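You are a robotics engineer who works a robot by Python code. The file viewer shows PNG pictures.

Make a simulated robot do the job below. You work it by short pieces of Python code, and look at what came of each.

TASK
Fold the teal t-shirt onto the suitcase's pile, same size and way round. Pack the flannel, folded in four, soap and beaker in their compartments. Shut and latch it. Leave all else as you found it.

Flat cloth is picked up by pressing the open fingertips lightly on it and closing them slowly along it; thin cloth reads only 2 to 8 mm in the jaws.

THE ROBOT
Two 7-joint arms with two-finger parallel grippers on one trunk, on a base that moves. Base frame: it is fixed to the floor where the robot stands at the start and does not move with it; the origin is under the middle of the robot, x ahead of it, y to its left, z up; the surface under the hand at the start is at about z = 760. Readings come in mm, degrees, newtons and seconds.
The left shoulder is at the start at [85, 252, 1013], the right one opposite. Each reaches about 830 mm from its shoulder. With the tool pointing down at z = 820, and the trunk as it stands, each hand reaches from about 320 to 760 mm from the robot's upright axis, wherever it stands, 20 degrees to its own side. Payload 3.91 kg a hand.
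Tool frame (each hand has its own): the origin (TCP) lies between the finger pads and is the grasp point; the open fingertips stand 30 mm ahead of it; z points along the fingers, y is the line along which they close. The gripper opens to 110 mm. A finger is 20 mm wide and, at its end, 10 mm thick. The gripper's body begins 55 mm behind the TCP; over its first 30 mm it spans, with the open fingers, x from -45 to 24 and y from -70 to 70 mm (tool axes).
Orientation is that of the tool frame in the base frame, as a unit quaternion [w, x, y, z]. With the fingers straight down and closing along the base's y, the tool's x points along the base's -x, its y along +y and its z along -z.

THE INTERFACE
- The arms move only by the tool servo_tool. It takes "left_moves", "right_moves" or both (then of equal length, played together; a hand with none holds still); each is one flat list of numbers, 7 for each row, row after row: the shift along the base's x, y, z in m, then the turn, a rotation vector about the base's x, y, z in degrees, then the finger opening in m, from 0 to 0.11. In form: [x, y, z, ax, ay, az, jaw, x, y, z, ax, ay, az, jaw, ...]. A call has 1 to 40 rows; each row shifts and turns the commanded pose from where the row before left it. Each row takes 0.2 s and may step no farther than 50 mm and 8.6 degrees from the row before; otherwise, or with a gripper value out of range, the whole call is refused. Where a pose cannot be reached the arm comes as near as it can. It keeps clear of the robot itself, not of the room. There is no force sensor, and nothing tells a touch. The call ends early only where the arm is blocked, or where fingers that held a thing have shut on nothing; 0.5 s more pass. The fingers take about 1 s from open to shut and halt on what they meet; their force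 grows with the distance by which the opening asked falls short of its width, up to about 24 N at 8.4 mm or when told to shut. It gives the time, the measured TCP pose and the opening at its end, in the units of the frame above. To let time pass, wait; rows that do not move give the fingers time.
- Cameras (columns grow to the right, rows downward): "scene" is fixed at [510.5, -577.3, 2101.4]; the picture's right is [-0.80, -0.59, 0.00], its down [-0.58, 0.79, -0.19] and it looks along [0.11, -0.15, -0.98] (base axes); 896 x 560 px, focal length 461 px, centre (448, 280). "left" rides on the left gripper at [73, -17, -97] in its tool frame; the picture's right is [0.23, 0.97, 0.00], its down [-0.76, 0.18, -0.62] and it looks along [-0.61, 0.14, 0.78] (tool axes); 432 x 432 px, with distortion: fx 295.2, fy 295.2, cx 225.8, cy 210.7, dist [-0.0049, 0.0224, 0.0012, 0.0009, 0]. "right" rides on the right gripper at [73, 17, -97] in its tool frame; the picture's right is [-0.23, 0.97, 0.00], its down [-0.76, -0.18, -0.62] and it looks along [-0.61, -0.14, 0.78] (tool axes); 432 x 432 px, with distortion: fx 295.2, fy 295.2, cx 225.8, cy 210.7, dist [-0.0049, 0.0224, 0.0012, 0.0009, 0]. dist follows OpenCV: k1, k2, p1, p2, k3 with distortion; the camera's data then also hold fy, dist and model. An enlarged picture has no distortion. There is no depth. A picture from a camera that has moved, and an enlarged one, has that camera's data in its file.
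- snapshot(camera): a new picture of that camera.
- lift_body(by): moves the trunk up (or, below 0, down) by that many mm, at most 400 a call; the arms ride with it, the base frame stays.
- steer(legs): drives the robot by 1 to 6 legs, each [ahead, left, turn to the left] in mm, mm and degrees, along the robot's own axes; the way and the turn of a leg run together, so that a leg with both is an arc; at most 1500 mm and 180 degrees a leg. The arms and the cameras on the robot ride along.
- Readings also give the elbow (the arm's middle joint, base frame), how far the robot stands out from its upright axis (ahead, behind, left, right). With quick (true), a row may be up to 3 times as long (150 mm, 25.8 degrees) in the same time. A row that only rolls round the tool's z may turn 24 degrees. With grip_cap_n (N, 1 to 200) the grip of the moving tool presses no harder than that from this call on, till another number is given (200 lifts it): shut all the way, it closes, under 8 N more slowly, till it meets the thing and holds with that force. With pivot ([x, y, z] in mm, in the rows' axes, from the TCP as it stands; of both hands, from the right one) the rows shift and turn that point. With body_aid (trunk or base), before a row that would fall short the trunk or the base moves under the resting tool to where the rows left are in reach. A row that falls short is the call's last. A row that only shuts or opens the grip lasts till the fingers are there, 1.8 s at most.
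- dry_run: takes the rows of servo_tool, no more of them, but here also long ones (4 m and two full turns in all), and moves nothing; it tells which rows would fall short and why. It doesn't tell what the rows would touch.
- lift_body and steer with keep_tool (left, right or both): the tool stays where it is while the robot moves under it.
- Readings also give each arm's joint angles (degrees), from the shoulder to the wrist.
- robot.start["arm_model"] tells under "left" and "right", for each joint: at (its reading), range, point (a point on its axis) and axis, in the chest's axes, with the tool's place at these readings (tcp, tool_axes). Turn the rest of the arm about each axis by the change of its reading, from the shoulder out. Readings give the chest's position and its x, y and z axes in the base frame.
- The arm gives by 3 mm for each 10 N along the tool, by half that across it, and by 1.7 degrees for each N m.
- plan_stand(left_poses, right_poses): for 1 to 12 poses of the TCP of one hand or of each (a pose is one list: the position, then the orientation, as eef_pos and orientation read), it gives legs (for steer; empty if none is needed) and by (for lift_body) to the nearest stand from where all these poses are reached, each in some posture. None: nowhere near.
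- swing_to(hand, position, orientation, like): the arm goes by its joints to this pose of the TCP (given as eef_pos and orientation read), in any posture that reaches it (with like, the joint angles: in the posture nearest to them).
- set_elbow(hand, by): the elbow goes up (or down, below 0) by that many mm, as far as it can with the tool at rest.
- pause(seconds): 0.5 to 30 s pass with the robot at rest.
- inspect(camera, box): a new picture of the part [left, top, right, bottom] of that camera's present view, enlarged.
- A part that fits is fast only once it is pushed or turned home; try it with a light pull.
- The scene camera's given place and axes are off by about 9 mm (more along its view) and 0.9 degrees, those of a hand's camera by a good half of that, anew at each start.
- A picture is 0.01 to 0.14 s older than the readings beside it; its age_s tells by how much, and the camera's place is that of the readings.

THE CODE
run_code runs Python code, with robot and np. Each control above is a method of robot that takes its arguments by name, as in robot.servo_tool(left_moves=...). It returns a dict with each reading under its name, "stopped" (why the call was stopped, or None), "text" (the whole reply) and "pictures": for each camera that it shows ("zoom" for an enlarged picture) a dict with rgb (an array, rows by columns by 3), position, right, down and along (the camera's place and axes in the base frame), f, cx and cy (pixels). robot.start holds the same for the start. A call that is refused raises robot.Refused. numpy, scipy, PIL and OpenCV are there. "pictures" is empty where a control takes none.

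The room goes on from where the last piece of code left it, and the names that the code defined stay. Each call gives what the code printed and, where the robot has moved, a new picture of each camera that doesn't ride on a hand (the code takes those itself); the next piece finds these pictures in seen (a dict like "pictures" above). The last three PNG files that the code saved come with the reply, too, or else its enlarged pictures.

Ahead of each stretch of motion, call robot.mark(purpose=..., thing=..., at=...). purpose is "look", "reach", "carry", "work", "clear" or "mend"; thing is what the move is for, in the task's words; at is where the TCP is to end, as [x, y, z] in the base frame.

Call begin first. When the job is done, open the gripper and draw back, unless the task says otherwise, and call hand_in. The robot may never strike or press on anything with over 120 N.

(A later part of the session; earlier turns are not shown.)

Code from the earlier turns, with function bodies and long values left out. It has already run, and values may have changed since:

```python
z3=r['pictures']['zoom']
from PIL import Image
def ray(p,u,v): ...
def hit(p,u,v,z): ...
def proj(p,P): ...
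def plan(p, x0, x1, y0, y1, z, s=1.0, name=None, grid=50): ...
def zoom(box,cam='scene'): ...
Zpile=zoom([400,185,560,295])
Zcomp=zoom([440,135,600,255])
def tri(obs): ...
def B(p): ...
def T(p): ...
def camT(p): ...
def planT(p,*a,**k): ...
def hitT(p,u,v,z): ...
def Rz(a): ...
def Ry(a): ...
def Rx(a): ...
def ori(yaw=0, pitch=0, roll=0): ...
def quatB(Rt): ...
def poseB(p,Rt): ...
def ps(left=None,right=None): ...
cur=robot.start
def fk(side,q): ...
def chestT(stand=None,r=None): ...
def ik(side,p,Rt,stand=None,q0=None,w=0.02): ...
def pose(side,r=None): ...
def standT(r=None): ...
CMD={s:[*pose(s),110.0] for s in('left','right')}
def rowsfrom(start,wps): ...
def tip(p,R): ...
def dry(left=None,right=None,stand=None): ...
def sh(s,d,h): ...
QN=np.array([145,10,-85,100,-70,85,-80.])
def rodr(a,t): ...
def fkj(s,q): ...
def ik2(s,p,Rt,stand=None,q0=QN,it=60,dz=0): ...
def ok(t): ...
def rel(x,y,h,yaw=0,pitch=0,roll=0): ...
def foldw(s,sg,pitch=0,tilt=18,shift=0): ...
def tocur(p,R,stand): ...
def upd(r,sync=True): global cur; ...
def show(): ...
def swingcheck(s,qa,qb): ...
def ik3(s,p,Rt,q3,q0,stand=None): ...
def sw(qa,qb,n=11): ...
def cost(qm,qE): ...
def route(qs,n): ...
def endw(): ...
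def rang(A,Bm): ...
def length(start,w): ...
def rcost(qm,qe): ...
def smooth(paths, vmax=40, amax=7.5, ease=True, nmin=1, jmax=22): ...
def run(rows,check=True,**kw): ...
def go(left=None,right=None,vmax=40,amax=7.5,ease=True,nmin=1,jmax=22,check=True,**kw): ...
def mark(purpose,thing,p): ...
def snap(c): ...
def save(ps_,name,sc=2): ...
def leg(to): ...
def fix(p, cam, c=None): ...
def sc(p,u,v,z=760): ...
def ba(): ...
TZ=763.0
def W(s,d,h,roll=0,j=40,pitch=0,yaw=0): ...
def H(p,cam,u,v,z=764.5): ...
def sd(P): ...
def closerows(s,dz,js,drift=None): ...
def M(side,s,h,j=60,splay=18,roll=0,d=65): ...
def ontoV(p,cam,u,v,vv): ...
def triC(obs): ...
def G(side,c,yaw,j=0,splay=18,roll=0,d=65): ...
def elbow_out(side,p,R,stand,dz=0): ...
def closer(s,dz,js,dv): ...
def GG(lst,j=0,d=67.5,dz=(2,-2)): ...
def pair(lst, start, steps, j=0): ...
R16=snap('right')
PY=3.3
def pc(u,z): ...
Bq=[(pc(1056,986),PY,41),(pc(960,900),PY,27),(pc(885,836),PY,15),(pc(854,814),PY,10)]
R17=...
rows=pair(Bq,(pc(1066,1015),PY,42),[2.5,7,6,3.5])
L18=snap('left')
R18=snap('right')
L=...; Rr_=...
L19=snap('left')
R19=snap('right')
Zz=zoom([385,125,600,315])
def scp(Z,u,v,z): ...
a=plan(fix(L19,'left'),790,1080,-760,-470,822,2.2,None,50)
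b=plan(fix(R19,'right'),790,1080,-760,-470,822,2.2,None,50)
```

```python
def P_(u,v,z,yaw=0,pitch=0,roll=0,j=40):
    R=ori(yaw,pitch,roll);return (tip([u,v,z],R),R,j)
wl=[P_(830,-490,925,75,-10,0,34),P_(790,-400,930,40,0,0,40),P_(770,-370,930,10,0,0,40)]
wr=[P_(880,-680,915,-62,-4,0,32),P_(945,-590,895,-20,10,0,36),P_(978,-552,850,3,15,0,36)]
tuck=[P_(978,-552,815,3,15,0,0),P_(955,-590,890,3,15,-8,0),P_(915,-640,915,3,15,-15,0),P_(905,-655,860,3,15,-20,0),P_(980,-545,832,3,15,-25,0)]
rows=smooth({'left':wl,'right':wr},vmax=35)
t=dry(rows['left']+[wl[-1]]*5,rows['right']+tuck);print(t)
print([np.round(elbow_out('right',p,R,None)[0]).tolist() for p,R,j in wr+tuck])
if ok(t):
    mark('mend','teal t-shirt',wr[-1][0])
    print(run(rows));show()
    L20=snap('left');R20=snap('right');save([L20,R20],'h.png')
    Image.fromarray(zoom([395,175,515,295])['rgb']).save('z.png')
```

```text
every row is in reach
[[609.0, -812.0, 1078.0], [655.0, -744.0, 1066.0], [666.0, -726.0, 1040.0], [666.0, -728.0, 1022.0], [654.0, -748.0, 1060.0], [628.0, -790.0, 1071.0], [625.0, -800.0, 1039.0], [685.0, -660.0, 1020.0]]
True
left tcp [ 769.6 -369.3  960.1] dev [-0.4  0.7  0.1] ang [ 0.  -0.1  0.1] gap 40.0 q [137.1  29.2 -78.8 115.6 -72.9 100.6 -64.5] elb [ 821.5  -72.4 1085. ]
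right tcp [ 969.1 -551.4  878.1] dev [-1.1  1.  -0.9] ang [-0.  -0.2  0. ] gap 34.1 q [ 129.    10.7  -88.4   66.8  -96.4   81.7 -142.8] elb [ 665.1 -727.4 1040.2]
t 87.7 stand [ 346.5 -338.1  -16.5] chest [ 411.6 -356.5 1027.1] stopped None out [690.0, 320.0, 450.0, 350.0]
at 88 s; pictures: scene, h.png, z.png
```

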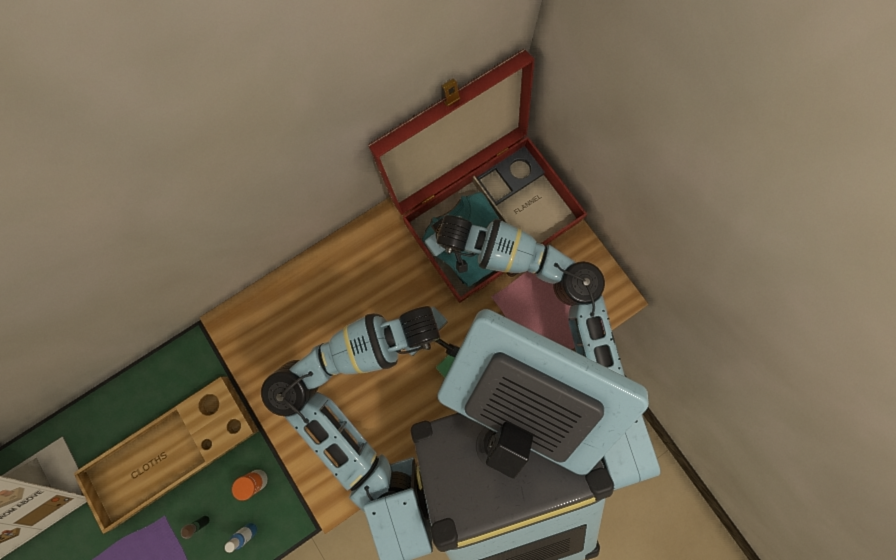

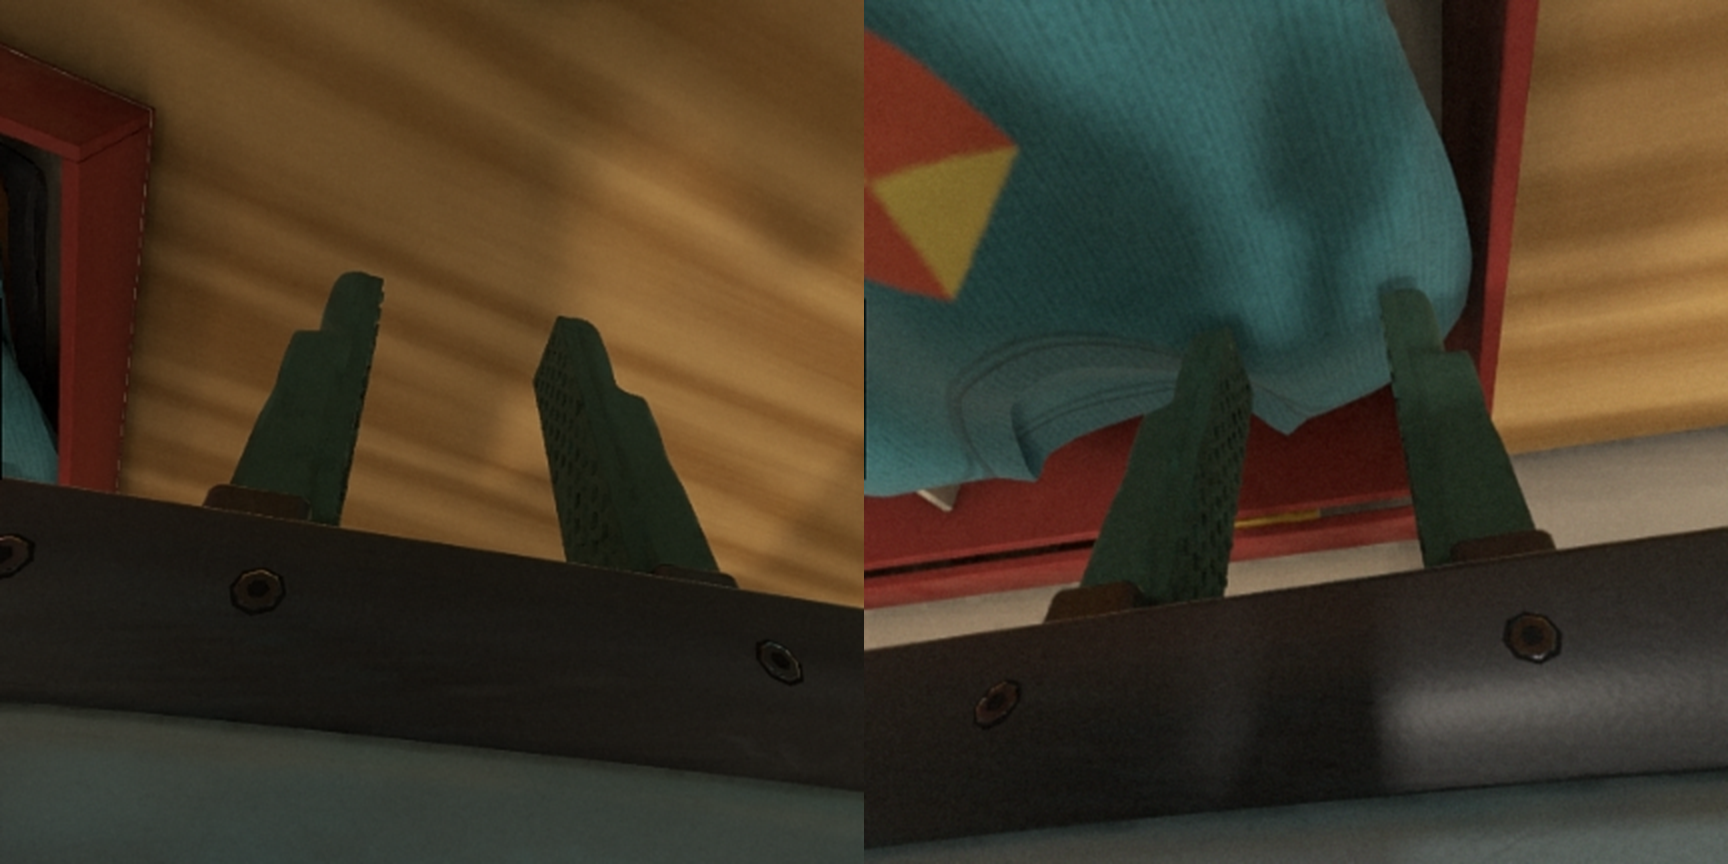

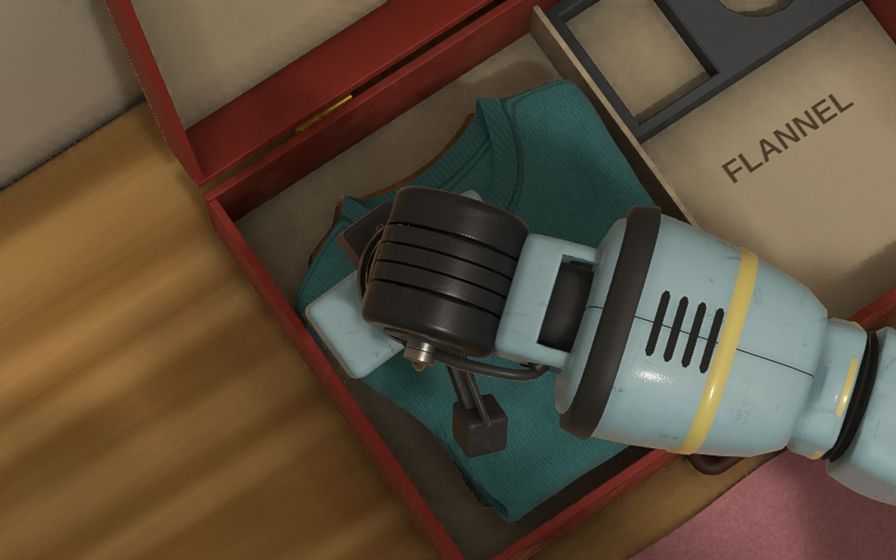

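```python
mark('mend','teal t-shirt',P_(980,-551,818,3,15)[0])
print(go(right=[P_(980,-551,828,3,15,0,36),P_(980,-551,818,3,15,0,36)],vmax=[12,5]));show()
R21=snap('right');save([R21],'h.png')
```

```text
True
left tcp [ 769.6 -369.5  960.1] dev [-0.4  0.5  0.1] ang [ 0.  -0.1  0.2] gap 40.0 q [137.1  29.1 -78.9 115.5 -72.9 100.6 -64.4] elb [ 821.5  -72.4 1085. ]
right tcp [ 971.7 -550.8  847.6] dev [-0.6  0.6  0.6] ang [ 0.1 -0.1 -0.1] gap 35.1 q [ 126.4   10.4  -89.6   66.3  -97.9   79.1 -142.7] elb [ 666.3 -725.8 1024.1]
t 89.7 stand [ 346.5 -338.1  -16.5] chest [ 411.3 -356.5 1027.1] stopped None out [690.0, 320.0, 450.0, 350.0]
at 90 s; pictures: scene, h.png
```

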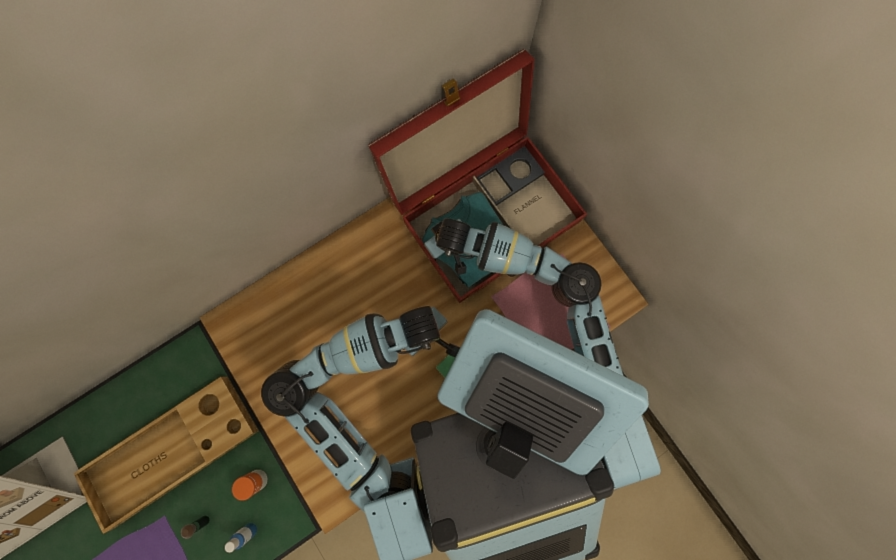

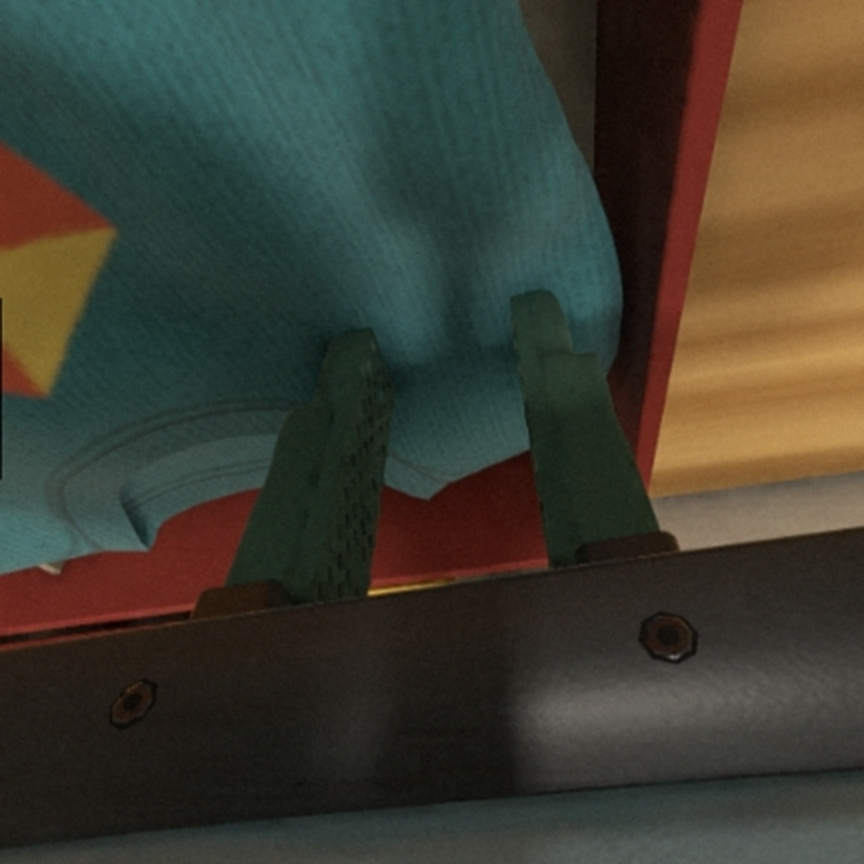

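```python
js=[36,33,30,27,24,21,18,15,12,8,0,0]
w=[]
for i,j in enumerate(js):
    g=(36-max(j,4))/2
    w.append(P_(980,-551-0.6*g,813.5+0.14*g*0.6,3,15,-7,j))
w=[P_(980,-551,815.5,3,15,-4,36)]+w
mark('mend','teal t-shirt',w[-1][0])
print(run({'right':w}));show()
R22=snap('right');L22=snap('left');save([R22],'h.png')
Image.fromarray(zoom([395,175,515,295])['rgb']).save('z.png')
```

```text
True
left tcp [ 769.3 -369.1  960.3] dev [-0.7  0.9  0.3] ang [ 0.  -0.1  0.2] gap 40.0 q [137.1  29.1 -78.9 115.5 -72.9 100.6 -64.4] elb [ 821.5  -72.4 1085. ]
right tcp [ 970.7 -554.6  846.6] dev [-1.3  2.8  3. ] ang [ 0.1 -0.1  0.1] gap 5.2 q [ 127.9    8.6  -92.6   66.4 -101.1   81.5 -141.4] elb [ 670.2 -715.9 1030.8]
t 93.5 stand [ 346.5 -338.1  -16.5] chest [ 411.  -356.1 1026.8] stopped None out [690.0, 320.0, 450.0, 340.0]
at 94 s; pictures: scene, h.png, z.png
```

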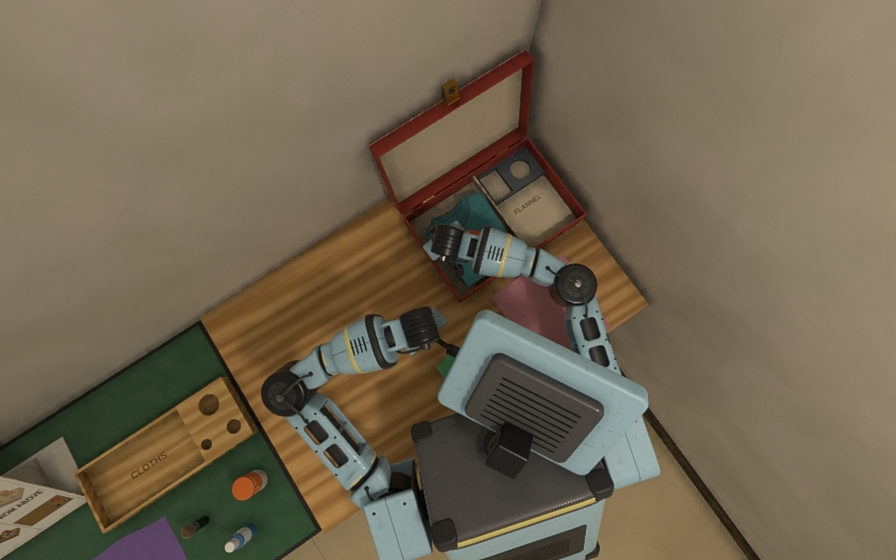

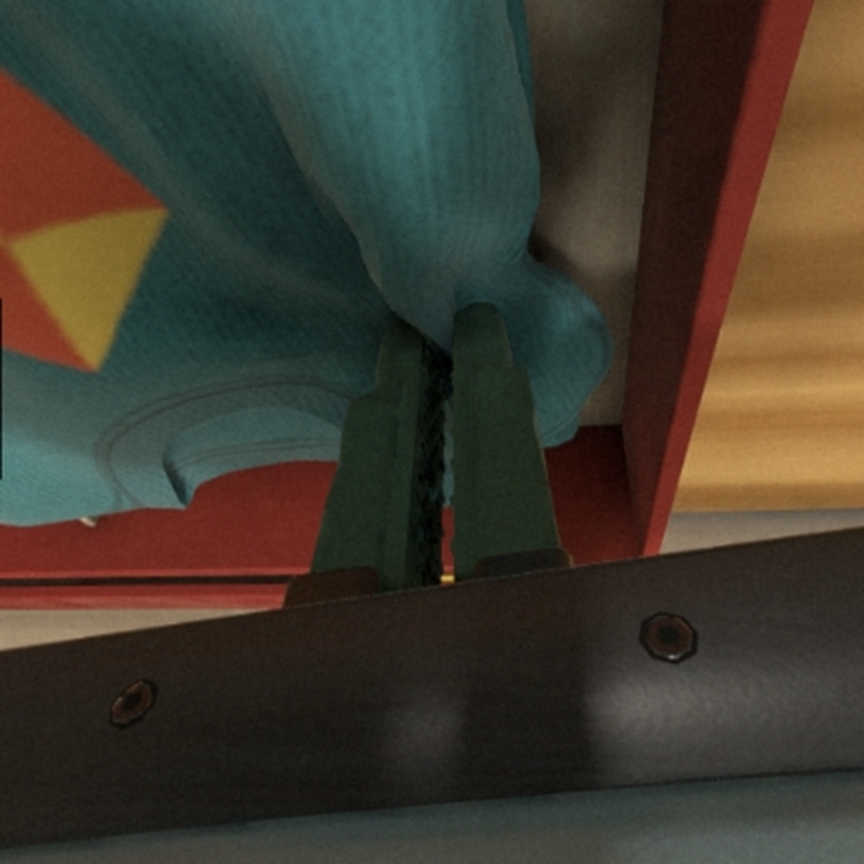

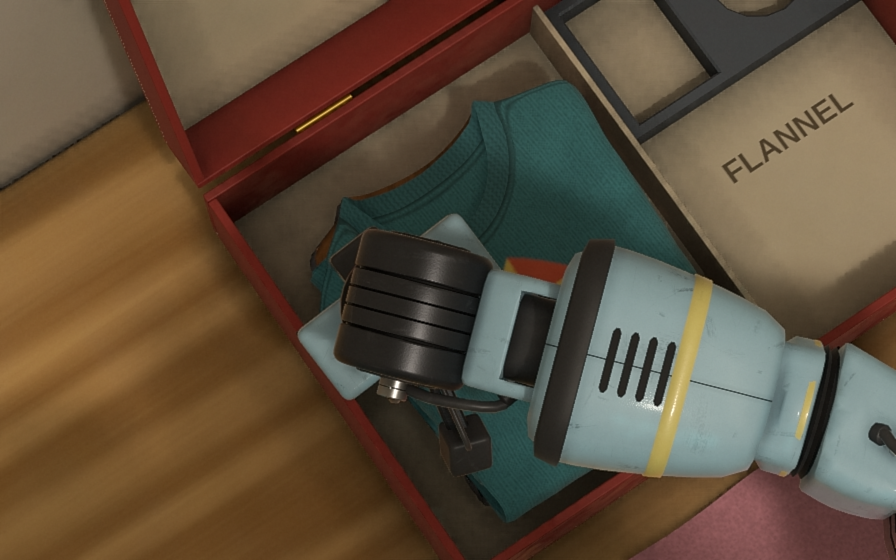

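```python
w=[P_(976,-562,845,3,15,-9,0),P_(955,-588,890,3,15,-14,0),P_(925,-628,922,3,15,-20,0)]
mark('mend','teal t-shirt',w[-1][0])
print(go(right=w,vmax=20));show()
R23=snap('right');L23=snap('left');save([L23,R23],'h.png')
Image.fromarray(zoom([395,175,515,295])['rgb']).save('z.png')
```

```text
True
left tcp [ 769.8 -369.5  960.1] dev [-0.2  0.5  0.1] ang [ 0.  -0.1  0.2] gap 40.0 q [137.2  29.1 -78.8 115.5 -72.7 100.6 -64.4] elb [ 821.5  -72.4 1085. ]
right tcp [ 915.8 -618.   948.1] dev [-0.9  0.6 -1.1] ang [0.1 0.2 0.2] gap 4.9 q [ 140.8   18.4  -94.6   82.7  -99.7   94.9 -139.8] elb [ 634.8 -765.  1100.7]
t 95.8 stand [ 346.5 -338.1  -16.5] chest [ 411.6 -356.6 1025.9] stopped None out [650.0, 320.0, 450.0, 400.0]
at 96 s; pictures: scene, h.png, z.png
```

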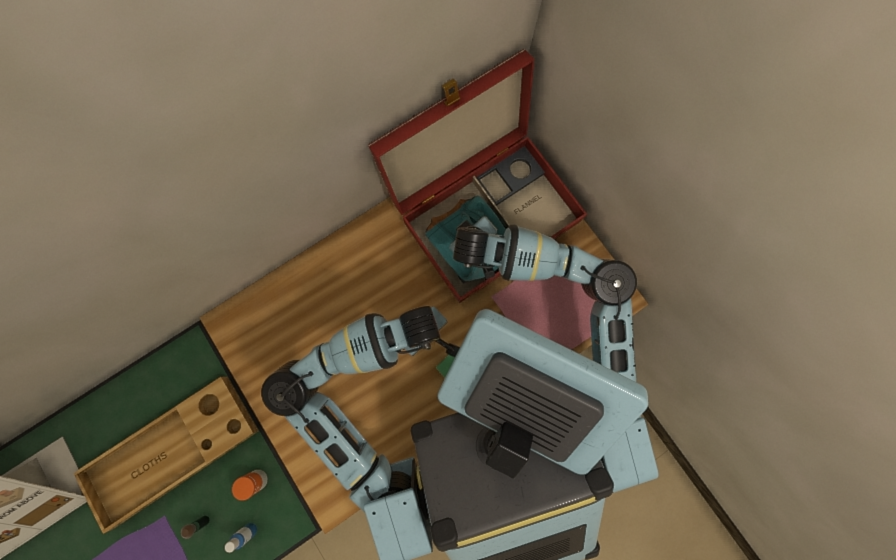

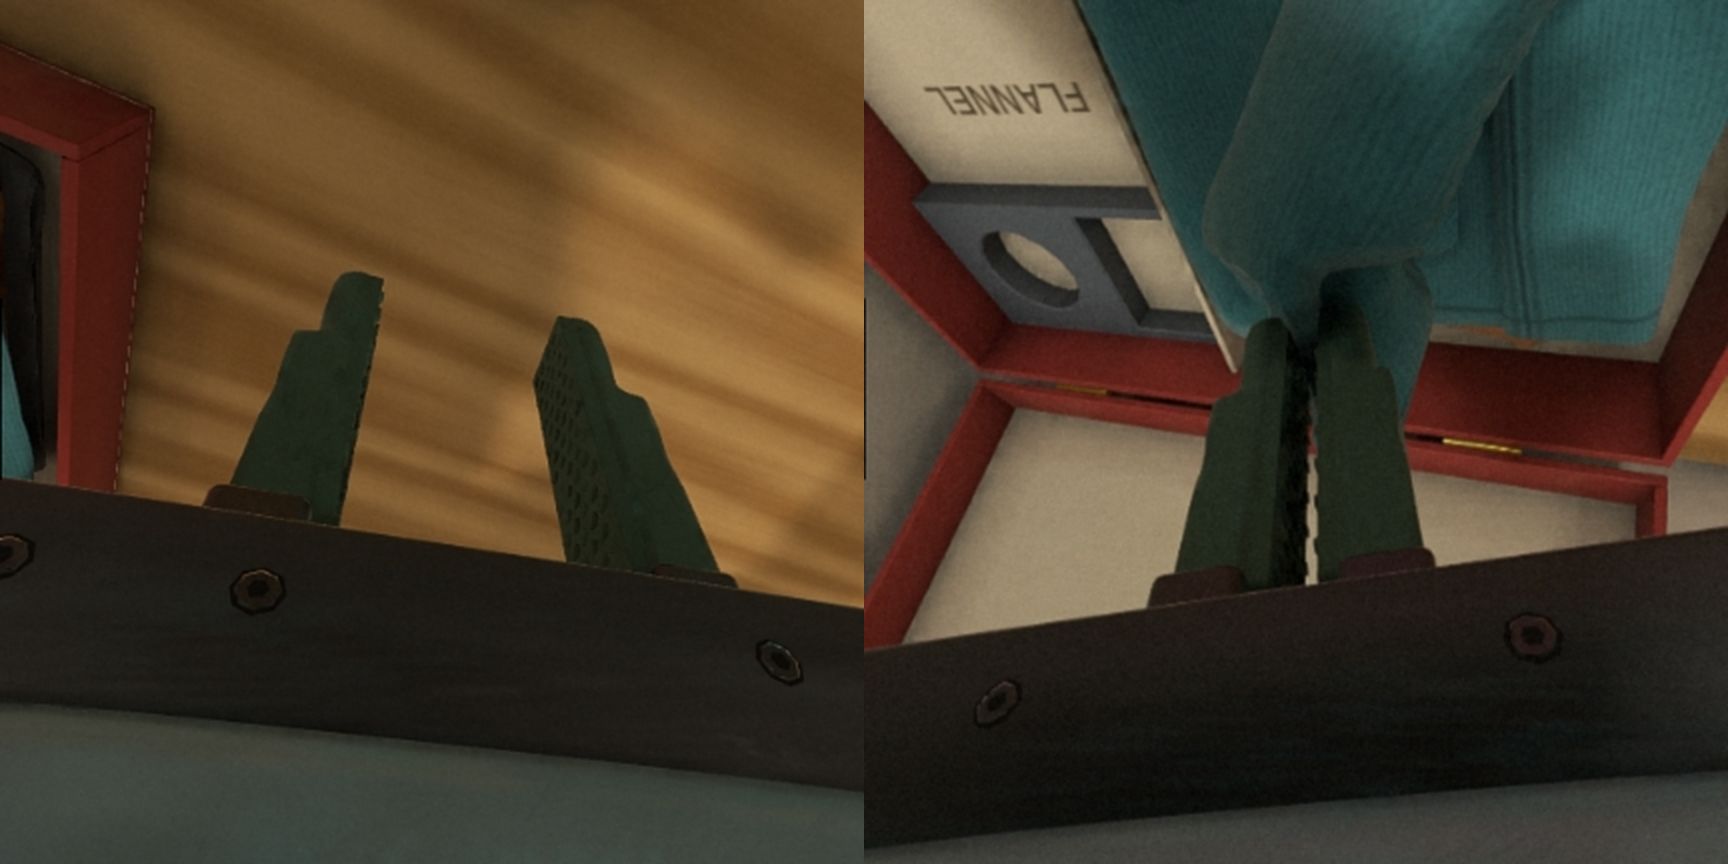

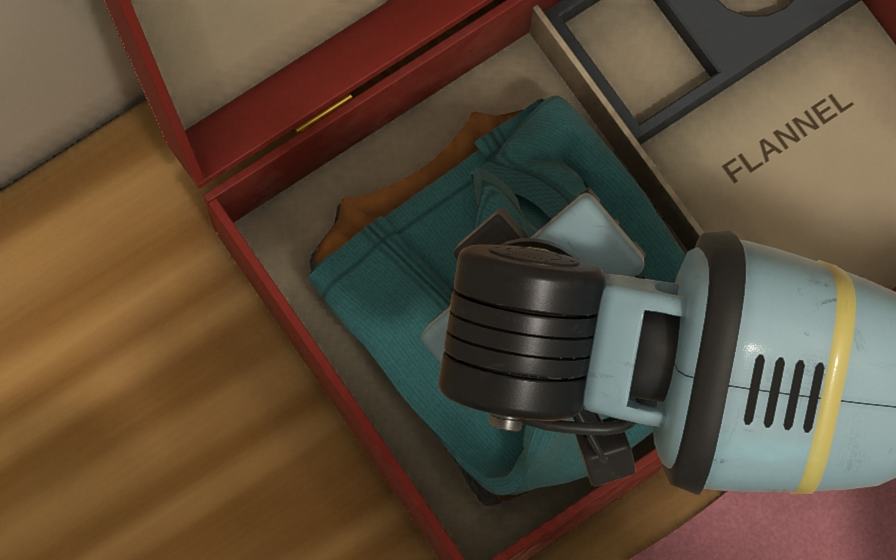

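```python
w=[P_(938,-622,885,3,15,-24,0),P_(962,-592,850,3,15,-25,0),P_(981,-558,832,3,15,-22,0)]
mark('mend','teal t-shirt',w[-1][0])
print(go(right=w,vmax=[16,16,12]));show()
R24=snap('right');L24=snap('left');save([L24,R24],'h.png')
Zz=zoom([385,125,600,315]);plan(fix(Zz,'scene'),770,1150,-800,-450,822,2.2,'case.png',50);
```

```text
True
left tcp [ 769.6 -369.7  960.1] dev [-0.4  0.3  0.1] ang [ 0.  -0.1  0.1] gap 40.0 q [137.2  29.1 -78.8 115.5 -72.8 100.6 -64.4] elb [ 821.5  -72.4 1085. ]
right tcp [ 971.7 -546.7  858.2] dev [-1.   0.8 -0.7] ang [-0.1 -0.2  0. ] gap 4.9 q [ 131.8    1.4  -99.2   63.7 -106.2   88.3 -139.5] elb [ 680.4 -676.1 1050. ]
t 98.7 stand [ 346.5 -338.1  -16.5] chest [ 411.4 -356.7 1025.9] stopped None out [680.0, 320.0, 450.0, 310.0]
at 99 s; pictures: scene, h.png, case.png
```

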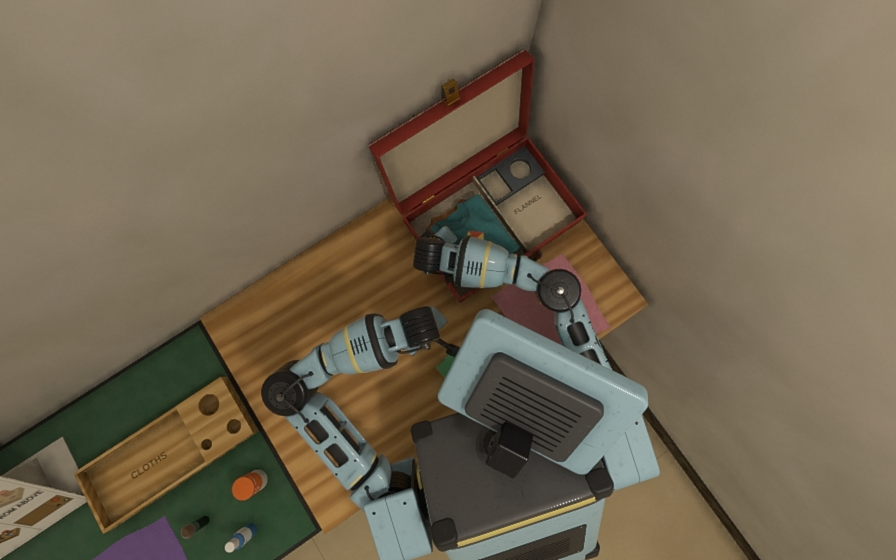

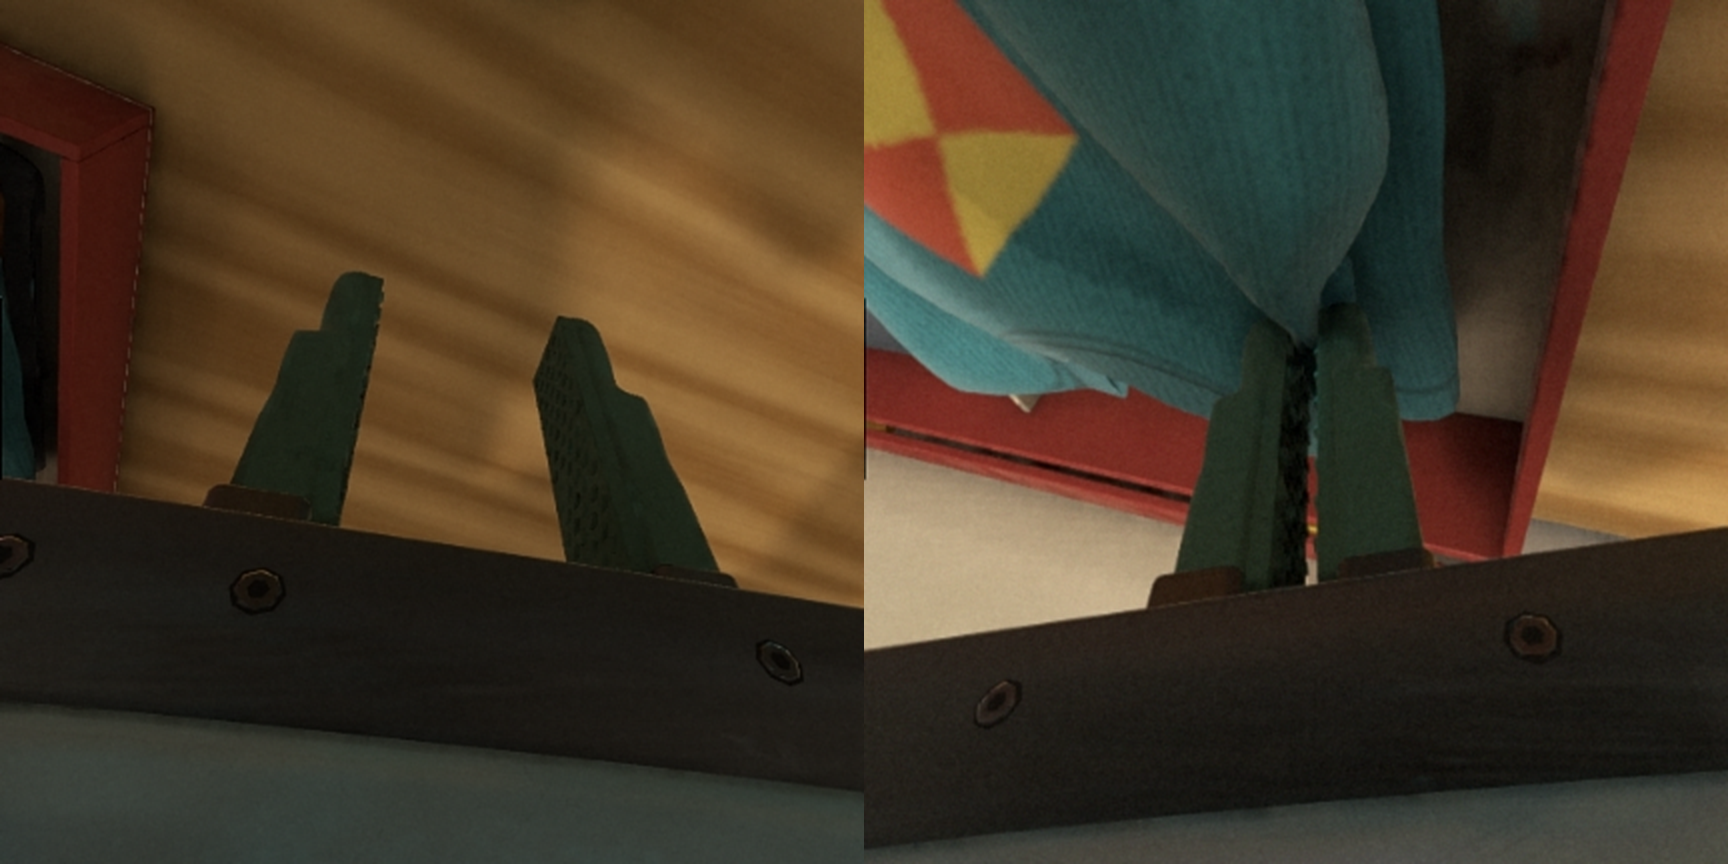

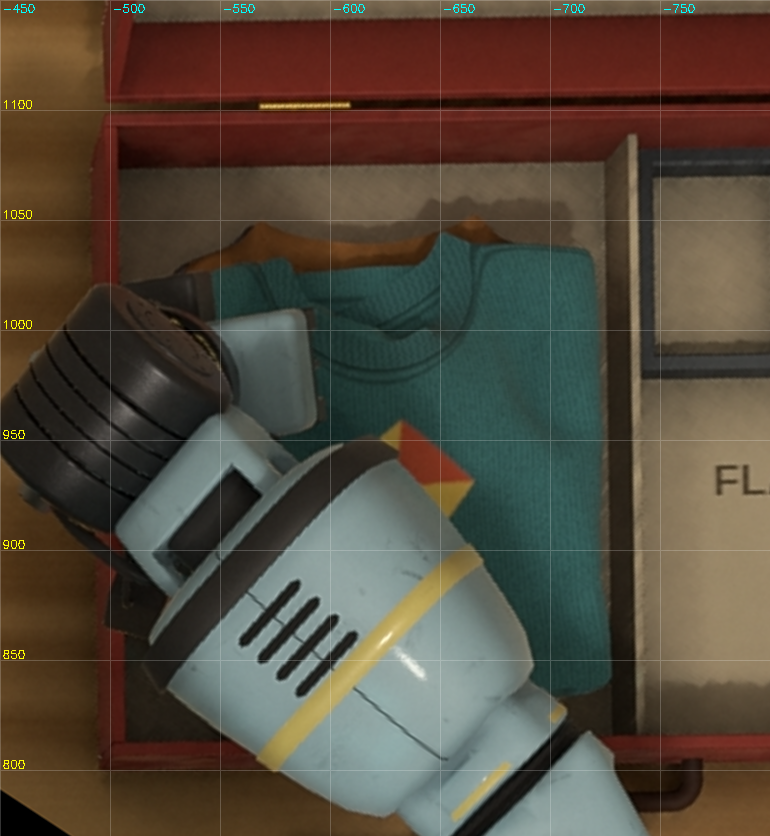

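```python
w=[P_(985,-552,831,3,15,-22,0),P_(988,-547,831,3,15,-22,0),P_(988,-545,834,3,15,-22,13),P_(988,-541,839,3,15,-20,24),P_(986,-538,858,3,15,-15,26)]
print(run({'right':w}) if False else '',end='')
rows=list(w)
CM=list(CMD['right']);CMD['right']=list(w[-1])
rows+=smooth({'right':[P_(960,-550,900,0,12,-8,30),P_(860,-640,915,-10,5,0,36),P_(790,-715,905,-15,0,0,40)]},vmax=38)['right']
CMD['right']=CM
print([np.round(elbow_out('right',p,R,None)[0]).tolist() for p,R,j in rows[-3:]])
```

```text
[[571.0, -850.0, 1078.0], [547.0, -870.0, 1076.0], [534.0, -879.0, 1074.0]]
at 99 s; pictures: none, as the robot has not moved
```

```python
rows=list(w);CM=list(CMD['right']);CMD['right']=list(w[-1])
rows+=smooth({'right':[P_(965,-550,895,0,12,-8,30),P_(880,-610,915,-5,8,0,36),P_(810,-660,915,-10,5,0,40)]},vmax=38)['right']
CMD['right']=CM
mark('clear','teal t-shirt',rows[-1][0])
print(run({'right':rows}));show()
R25=snap('right');save([R25],'h.png')
Zz=zoom([385,125,600,315]);plan(fix(Zz,'scene'),770,1150,-800,-450,822,2.2,'case.png',50);
```

```text
True
left tcp [ 769.6 -369.7  959.9] dev [-0.4  0.3 -0.1] ang [ 0.  -0.1  0.2] gap 40.0 q [137.9  29.2 -79.5 115.5 -72.4 100.  -64.5] elb [ 821.2  -71.5 1088. ]
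right tcp [ 806.2 -658.9  944.2] dev [-1.2  0.6 -0.7] ang [ 0.1 -0.1  0.4] gap 40.6 q [ 136.    38.9  -84.2  101.2  -83.1   98.  -123.6] elb [ 564.3 -857.8 1070.9]
t 102.1 stand [ 346.5 -338.1  -16.5] chest [ 411.5 -356.7 1025.6] stopped None out [570.0, 320.0, 450.0, 510.0]
at 102 s; pictures: scene, h.png, case.png
```

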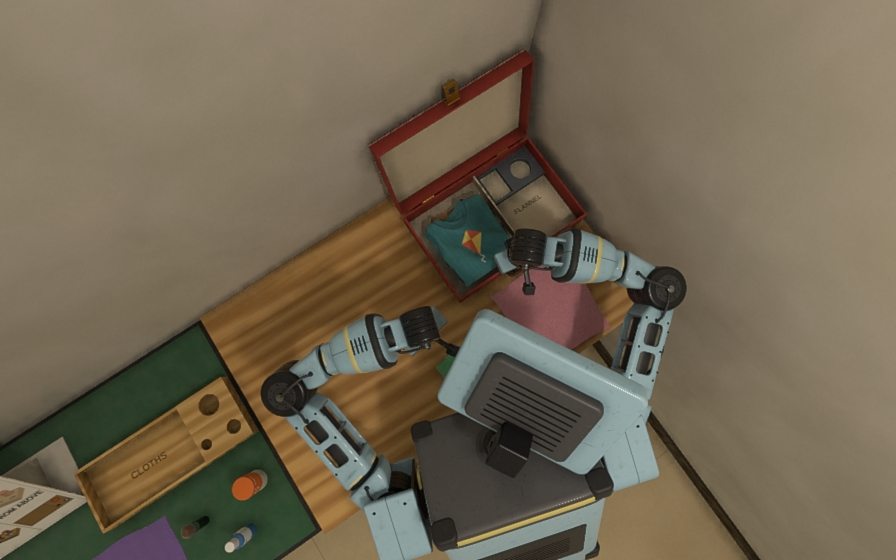

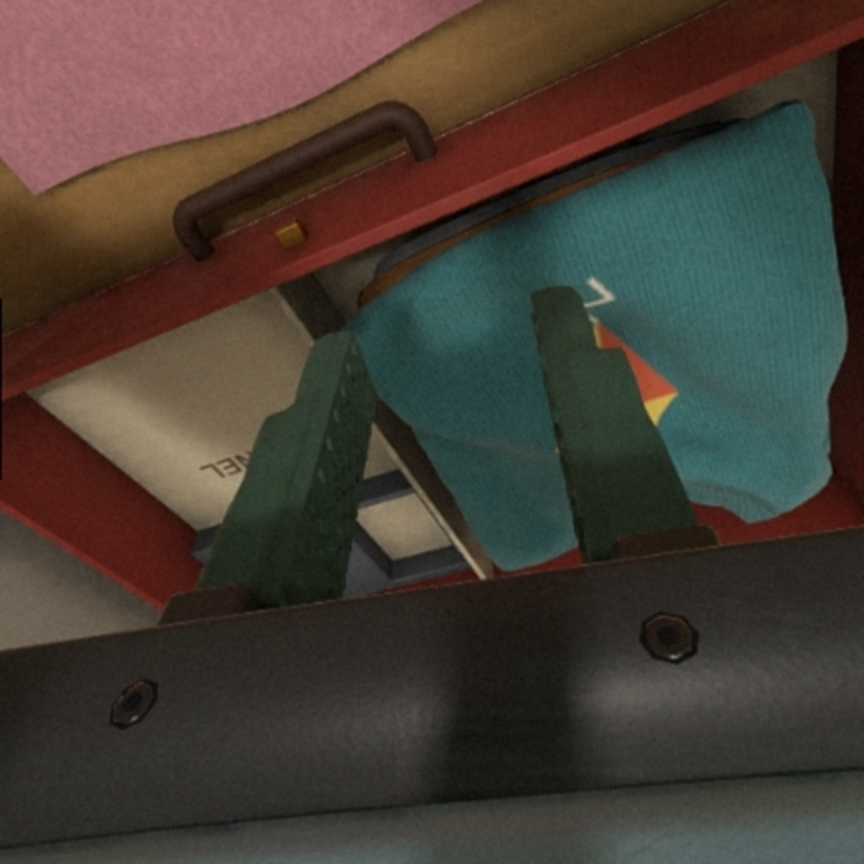

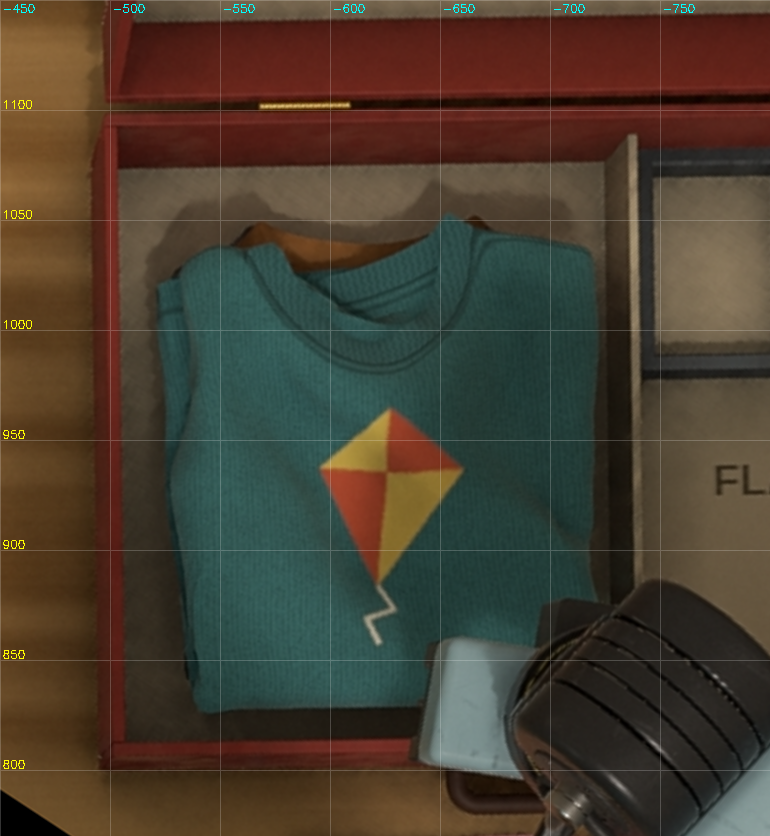

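```python
print('kite left',triC([scp(Zz,937,-595,822),(R25,'right',338.5,196)]))
print('tail',triC([scp(Zz,857,-623,822),(R25,'right',295,139.5)]))
print('collar L',triC([scp(Zz,1040,-574,822),(R25,'right',375,261)]))
print('near L corner',triC([scp(Zz,828,-541,822),(R25,'right',401,52)]))
print('peg',triC([(Zpile,'scene',677,377),(R16,'right',69.5,206.5),(R25,'right',145,117)]))
print('flannel FR',H(R25,'right',17.5,97,766.5),H(z3,'scene',514,71,766.5))
for n,u,v in(('NL',442,420),('FL',305,197),('FR',514,71),('NR',656,286)):print(n,H(z3,'scene',u,v,766.5))
print('insert FR top',triC([(Zcomp,'scene',565,175),(R23,'right',25,101)]))
print('soap hole NL top',triC([(Zcomp,'scene',335,314),(R17,'right',47,245)]),'NR',triC([(Zcomp,'scene',415,259),(R17,'right',69,297),(R23,'right',106,108.5)]),'FR',triC([(Zcomp,'scene',337,151),(R17,'right',145,266),(R23,'right',137,162)]))
print('beaker hole',triC([(Zcomp,'scene',451,155),(R23,'right',83,134)]))
plan(fix(Zcomp,'scene'),790,1120,-960,-720,792,3,'case.png',50);
```

```text
kite left (array([ 936.9, -595.2,  823.8]), [0.6, 0.6])
tail (array([ 854.9, -620. ,  835.9]), [0.2, 0.2])
collar L (array([1036.3, -572.9,  836.7]), [1.4, 1.4])
near L corner (array([ 827.9, -540.8,  822.9]), [0.0, 0.0])
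peg (array([ 803.5, -721.8,  813. ]), [0.5, 0.7, 0.4])
flannel FR [ 758.9 -834.8  766.5] [ 759.9 -836.5  766.5]
NL [ 519.9 -576.9  766.5]
FL [ 769.7 -589.1  766.5]
FR [ 759.9 -836.5  766.5]
NR [ 509.4 -825.5  766.5]
insert FR top (array([ 992.5, -936.9,  781.7]), [0.8, 0.8])
soap hole NL top (array([ 995.2, -754.3,  789.2]), [1.7, 1.7]) NR (array([ 997.4, -820.8,  782.6]), [2.0, 1.9, 0.9]) FR (array([1087.8, -824.8,  778.2]), [1.7, 0.5, 1.2])
beaker hole (array([1044. , -885.5,  778.3]), [2.5, 2.5])
at 102 s; pictures: case.png
```

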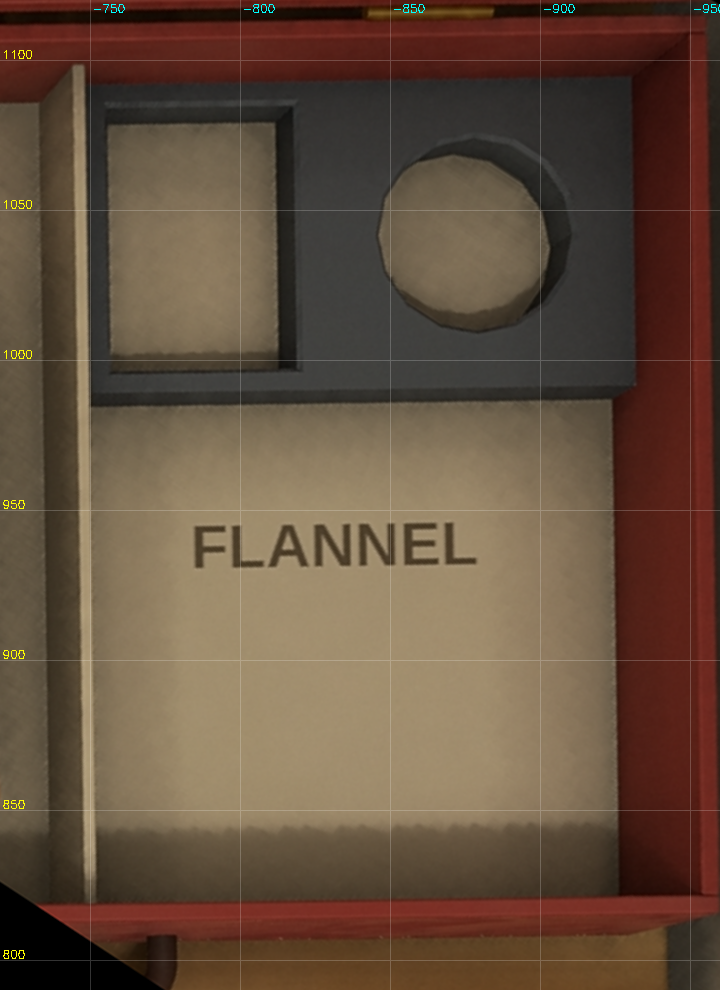

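```python
FC=np.array([639.7,-707,0]);FA=-2.6
fe=Rz(FA)@np.array([1.,0,0]);fd=Rz(FA)@np.array([0,1.,0])
def FW(s,d,h,roll=0,j=40,pitch=0,yaw=0):
    R=ori(FA+yaw,pitch,roll);return (tip(FC+s*fe+d*fd+[0,0,TZ+h],R),R,j)
def f1(s,pitch,dirn,land):
    return [FW(s,0,60,0,40,pitch),FW(s,0,2,0,40,pitch),FW(s,land,130,0,0,pitch),FW(s,land+dirn*115,10,-dirn*12,0,pitch),FW(s,land+dirn*120,60,0,30,pitch)]
def f2(vv):
    return [P_(640,vv,765,FA+90),P_(640,vv,960,FA+90),P_(950,-838,930,91,-15,-15),P_(855,-838,785,91,-10,-8)]
def margin(s,w,st):
    q=QN;m=[]
    for p,R,j in w:
        q,e,mg,_=ik2(s,p,R,st,q0=q,it=22);m.append(mg-e)
    return round(min(m))
res=[]
for dirn,land in((-1,50),(-1,20),(1,-50),(1,-80)):
  wl=f1(95,0,dirn,land)+f2(-707+land+dirn*60);wr=f1(-95,0,dirn,land)
  for u in(240,280,320):
    for v in(-440,-400,-360,-320):
      for h in(-65,-55,-45,-35):
        st=[u,v,h];ev=min(elbow_out('right',p,R,st)[0][1] for p,R,j in wr)
        if ev<-900:continue
        if max(elbow_out('left',p,R,st)[1] for p,R,j in wl)>632:continue
        ml,mr=margin('left',wl,st),margin('right',wr,st)
        if min(ml,mr)>3:res.append((min(ml,mr),ml,mr,round(ev),dirn,land,st))
for r in sorted(res,reverse=True)[:25]:
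    dirn,land,st=r[4:];wl=f1(95,0,dirn,land);wr=f1(-95,0,dirn,land)
    print(r,dry(wl,wr,st)[:130])
```

```text
(20, 20, 24, -886, 1, -50, [320, -360, -55]) every row is in reach
(19, 20, 19, -890, 1, -80, [320, -360, -55]) every row is in reach
(17, 17, 20, -872, 1, -50, [280, -360, -55]) every row is in reach
(17, 17, 17, -877, 1, -80, [280, -360, -55]) every row is in reach
(15, 20, 15, -897, -1, 50, [320, -360, -55]) every row is in reach
(15, 17, 15, -896, -1, 50, [320, -400, -65]) every row is in reach
(14, 18, 14, -893, 1, -80, [240, -400, -55]) every row is in reach
(13, 17, 13, -886, -1, 50, [280, -360, -55]) every row is in reach
(12, 17, 12, -851, 1, -80, [320, -360, -65]) every row is in reach
(12, 16, 12, -880, -1, 50, [280, -400, -65]) every row is in reach
(12, 12, 15, -848, 1, -50, [320, -360, -65]) every row is in reach
(11, 18, 11, -812, 1, -50, [320, -320, -65]) every row is in reach
(11, 17, 11, -886, 1, -50, [240, -400, -55]) every row is in reach
(10, 21, 10, -899, -1, 20, [320, -360, -55]) every row is in reach
(10, 18, 10, -899, -1, 20, [320, -400, -65]) every row is in reach
(10, 16, 10, -831, 1, -50, [280, -360, -65]) every row is in reach
(10, 10, 14, -887, 1, -80, [320, -400, -65]) every row is in reach
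(9, 17, 9, -835, 1, -80, [280, -360, -65]) every row is in reach
(9, 14, 9, -870, 1, -80, [280, -400, -65]) every row is in reach
(8, 18, 8, -859, -1, 50, [320, -360, -65]) every row is in reach
(8, 17, 8, -795, 1, -50, [280, -320, -65]) every row is in reach
(8, 17, 8, -888, -1, 20, [280, -360, -55]) every row is in reach
(8, 15, 8, -859, -1, 50, [240, -400, -65]) right hand would fall short: row 3 (row 3: the arm would meet the robot's body; short by 66.0 mm and 0.0 degrees; the last pose is
(7, 17, 7, -883, -1, 20, [280, -400, -65]) every row is in reach
(7, 14, 7, -899, -1, 20, [240, -440, -65]) right hand would fall short: row 3 (row 3: the arm would meet the robot's body; short by 84.0 mm and 0.0 degrees; the last pose is
at 102 s; pictures: scene
```

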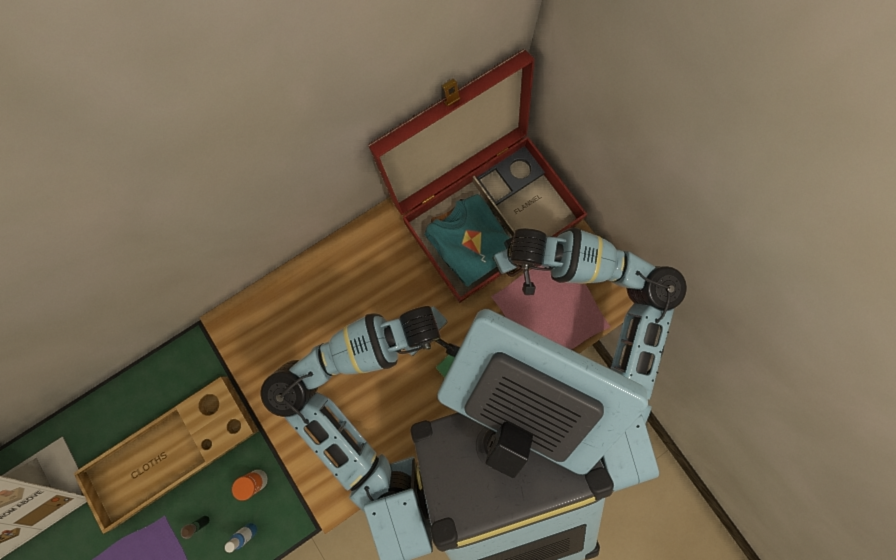

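```python
ST3=[318,-360,-56]
def rel2(w,st): p,R=tocur(w[0],w[1],st);return (p,R,w[2])
a=rel2(FW(95,0,115),ST3);b=rel2(FW(-95,0,115),ST3)
print(a[0],b[0],elbow_out('right',b[0],b[1],None)[0])
rows=smooth({'left':[a],'right':[b]},vmax=38)
mark('reach','flannel',FW(95,0,115)[0])
if run(rows):
    show();e=T(cur['right_elbow'])[:2]-standT()[:2];print('elbow r',np.linalg.norm(e))
    if np.linalg.norm(e)<545:
        r=robot.steer(legs=[leg(ST3)]);upd(r);show()
        L26=snap('left');R26=snap('right');save([L26,R26],'h.png')
```

```text
[ 891.4 -344.2  908. ] [ 739.5 -458.2  908. ] [ 652.  -751.1 1060.1]
left tcp [ 891.5 -343.5  907.8] dev [ 0.   0.6 -0.2] ang [0.1 0.1 0. ] gap 40.0 q [132.8  34.1 -86.3  99.4 -82.1  97.  -60.7] elb [ 821.1  -45.9 1056. ]
right tcp [ 738.3 -457.4  906.4] dev [-1.2  0.9 -1.6] ang [-0.1  0.1  0. ] gap 40.6 q [ 132.4   15.3  -83.2  109.9  -80.2   95.8 -137.7] elb [ 652.3 -751.1 1061. ]
t 104.2 stand [ 346.5 -338.1  -16.5] chest [ 411.5 -356.7 1025.7] stopped None out [590.0, 320.0, 480.0, 370.0]
elbow r 513.9051468899685
left tcp [ 735.4 -711.1  907.7] dev [0. 0. 0.] ang [0. 0. 0.] gap 40.0 q [132.8  34.1 -86.2  99.4 -82.1  97.  -60.7] elb [ 870.7 -436.5 1055.9]
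right tcp [ 544.9 -702.2  906.6] dev [0. 0. 0.] ang [0. 0. 0.] gap 40.6 q [ 132.4   15.3  -83.1  109.8  -80.2   95.8 -137.7] elb [ 291.5 -873.9 1061. ]
t 106.7 stand [ 318.3 -358.5  -55.6] chest [ 356.3 -416.6 1025.7] stopped None out [590.0, 320.0, 480.0, 370.0]
at 107 s; pictures: scene, h.png
```

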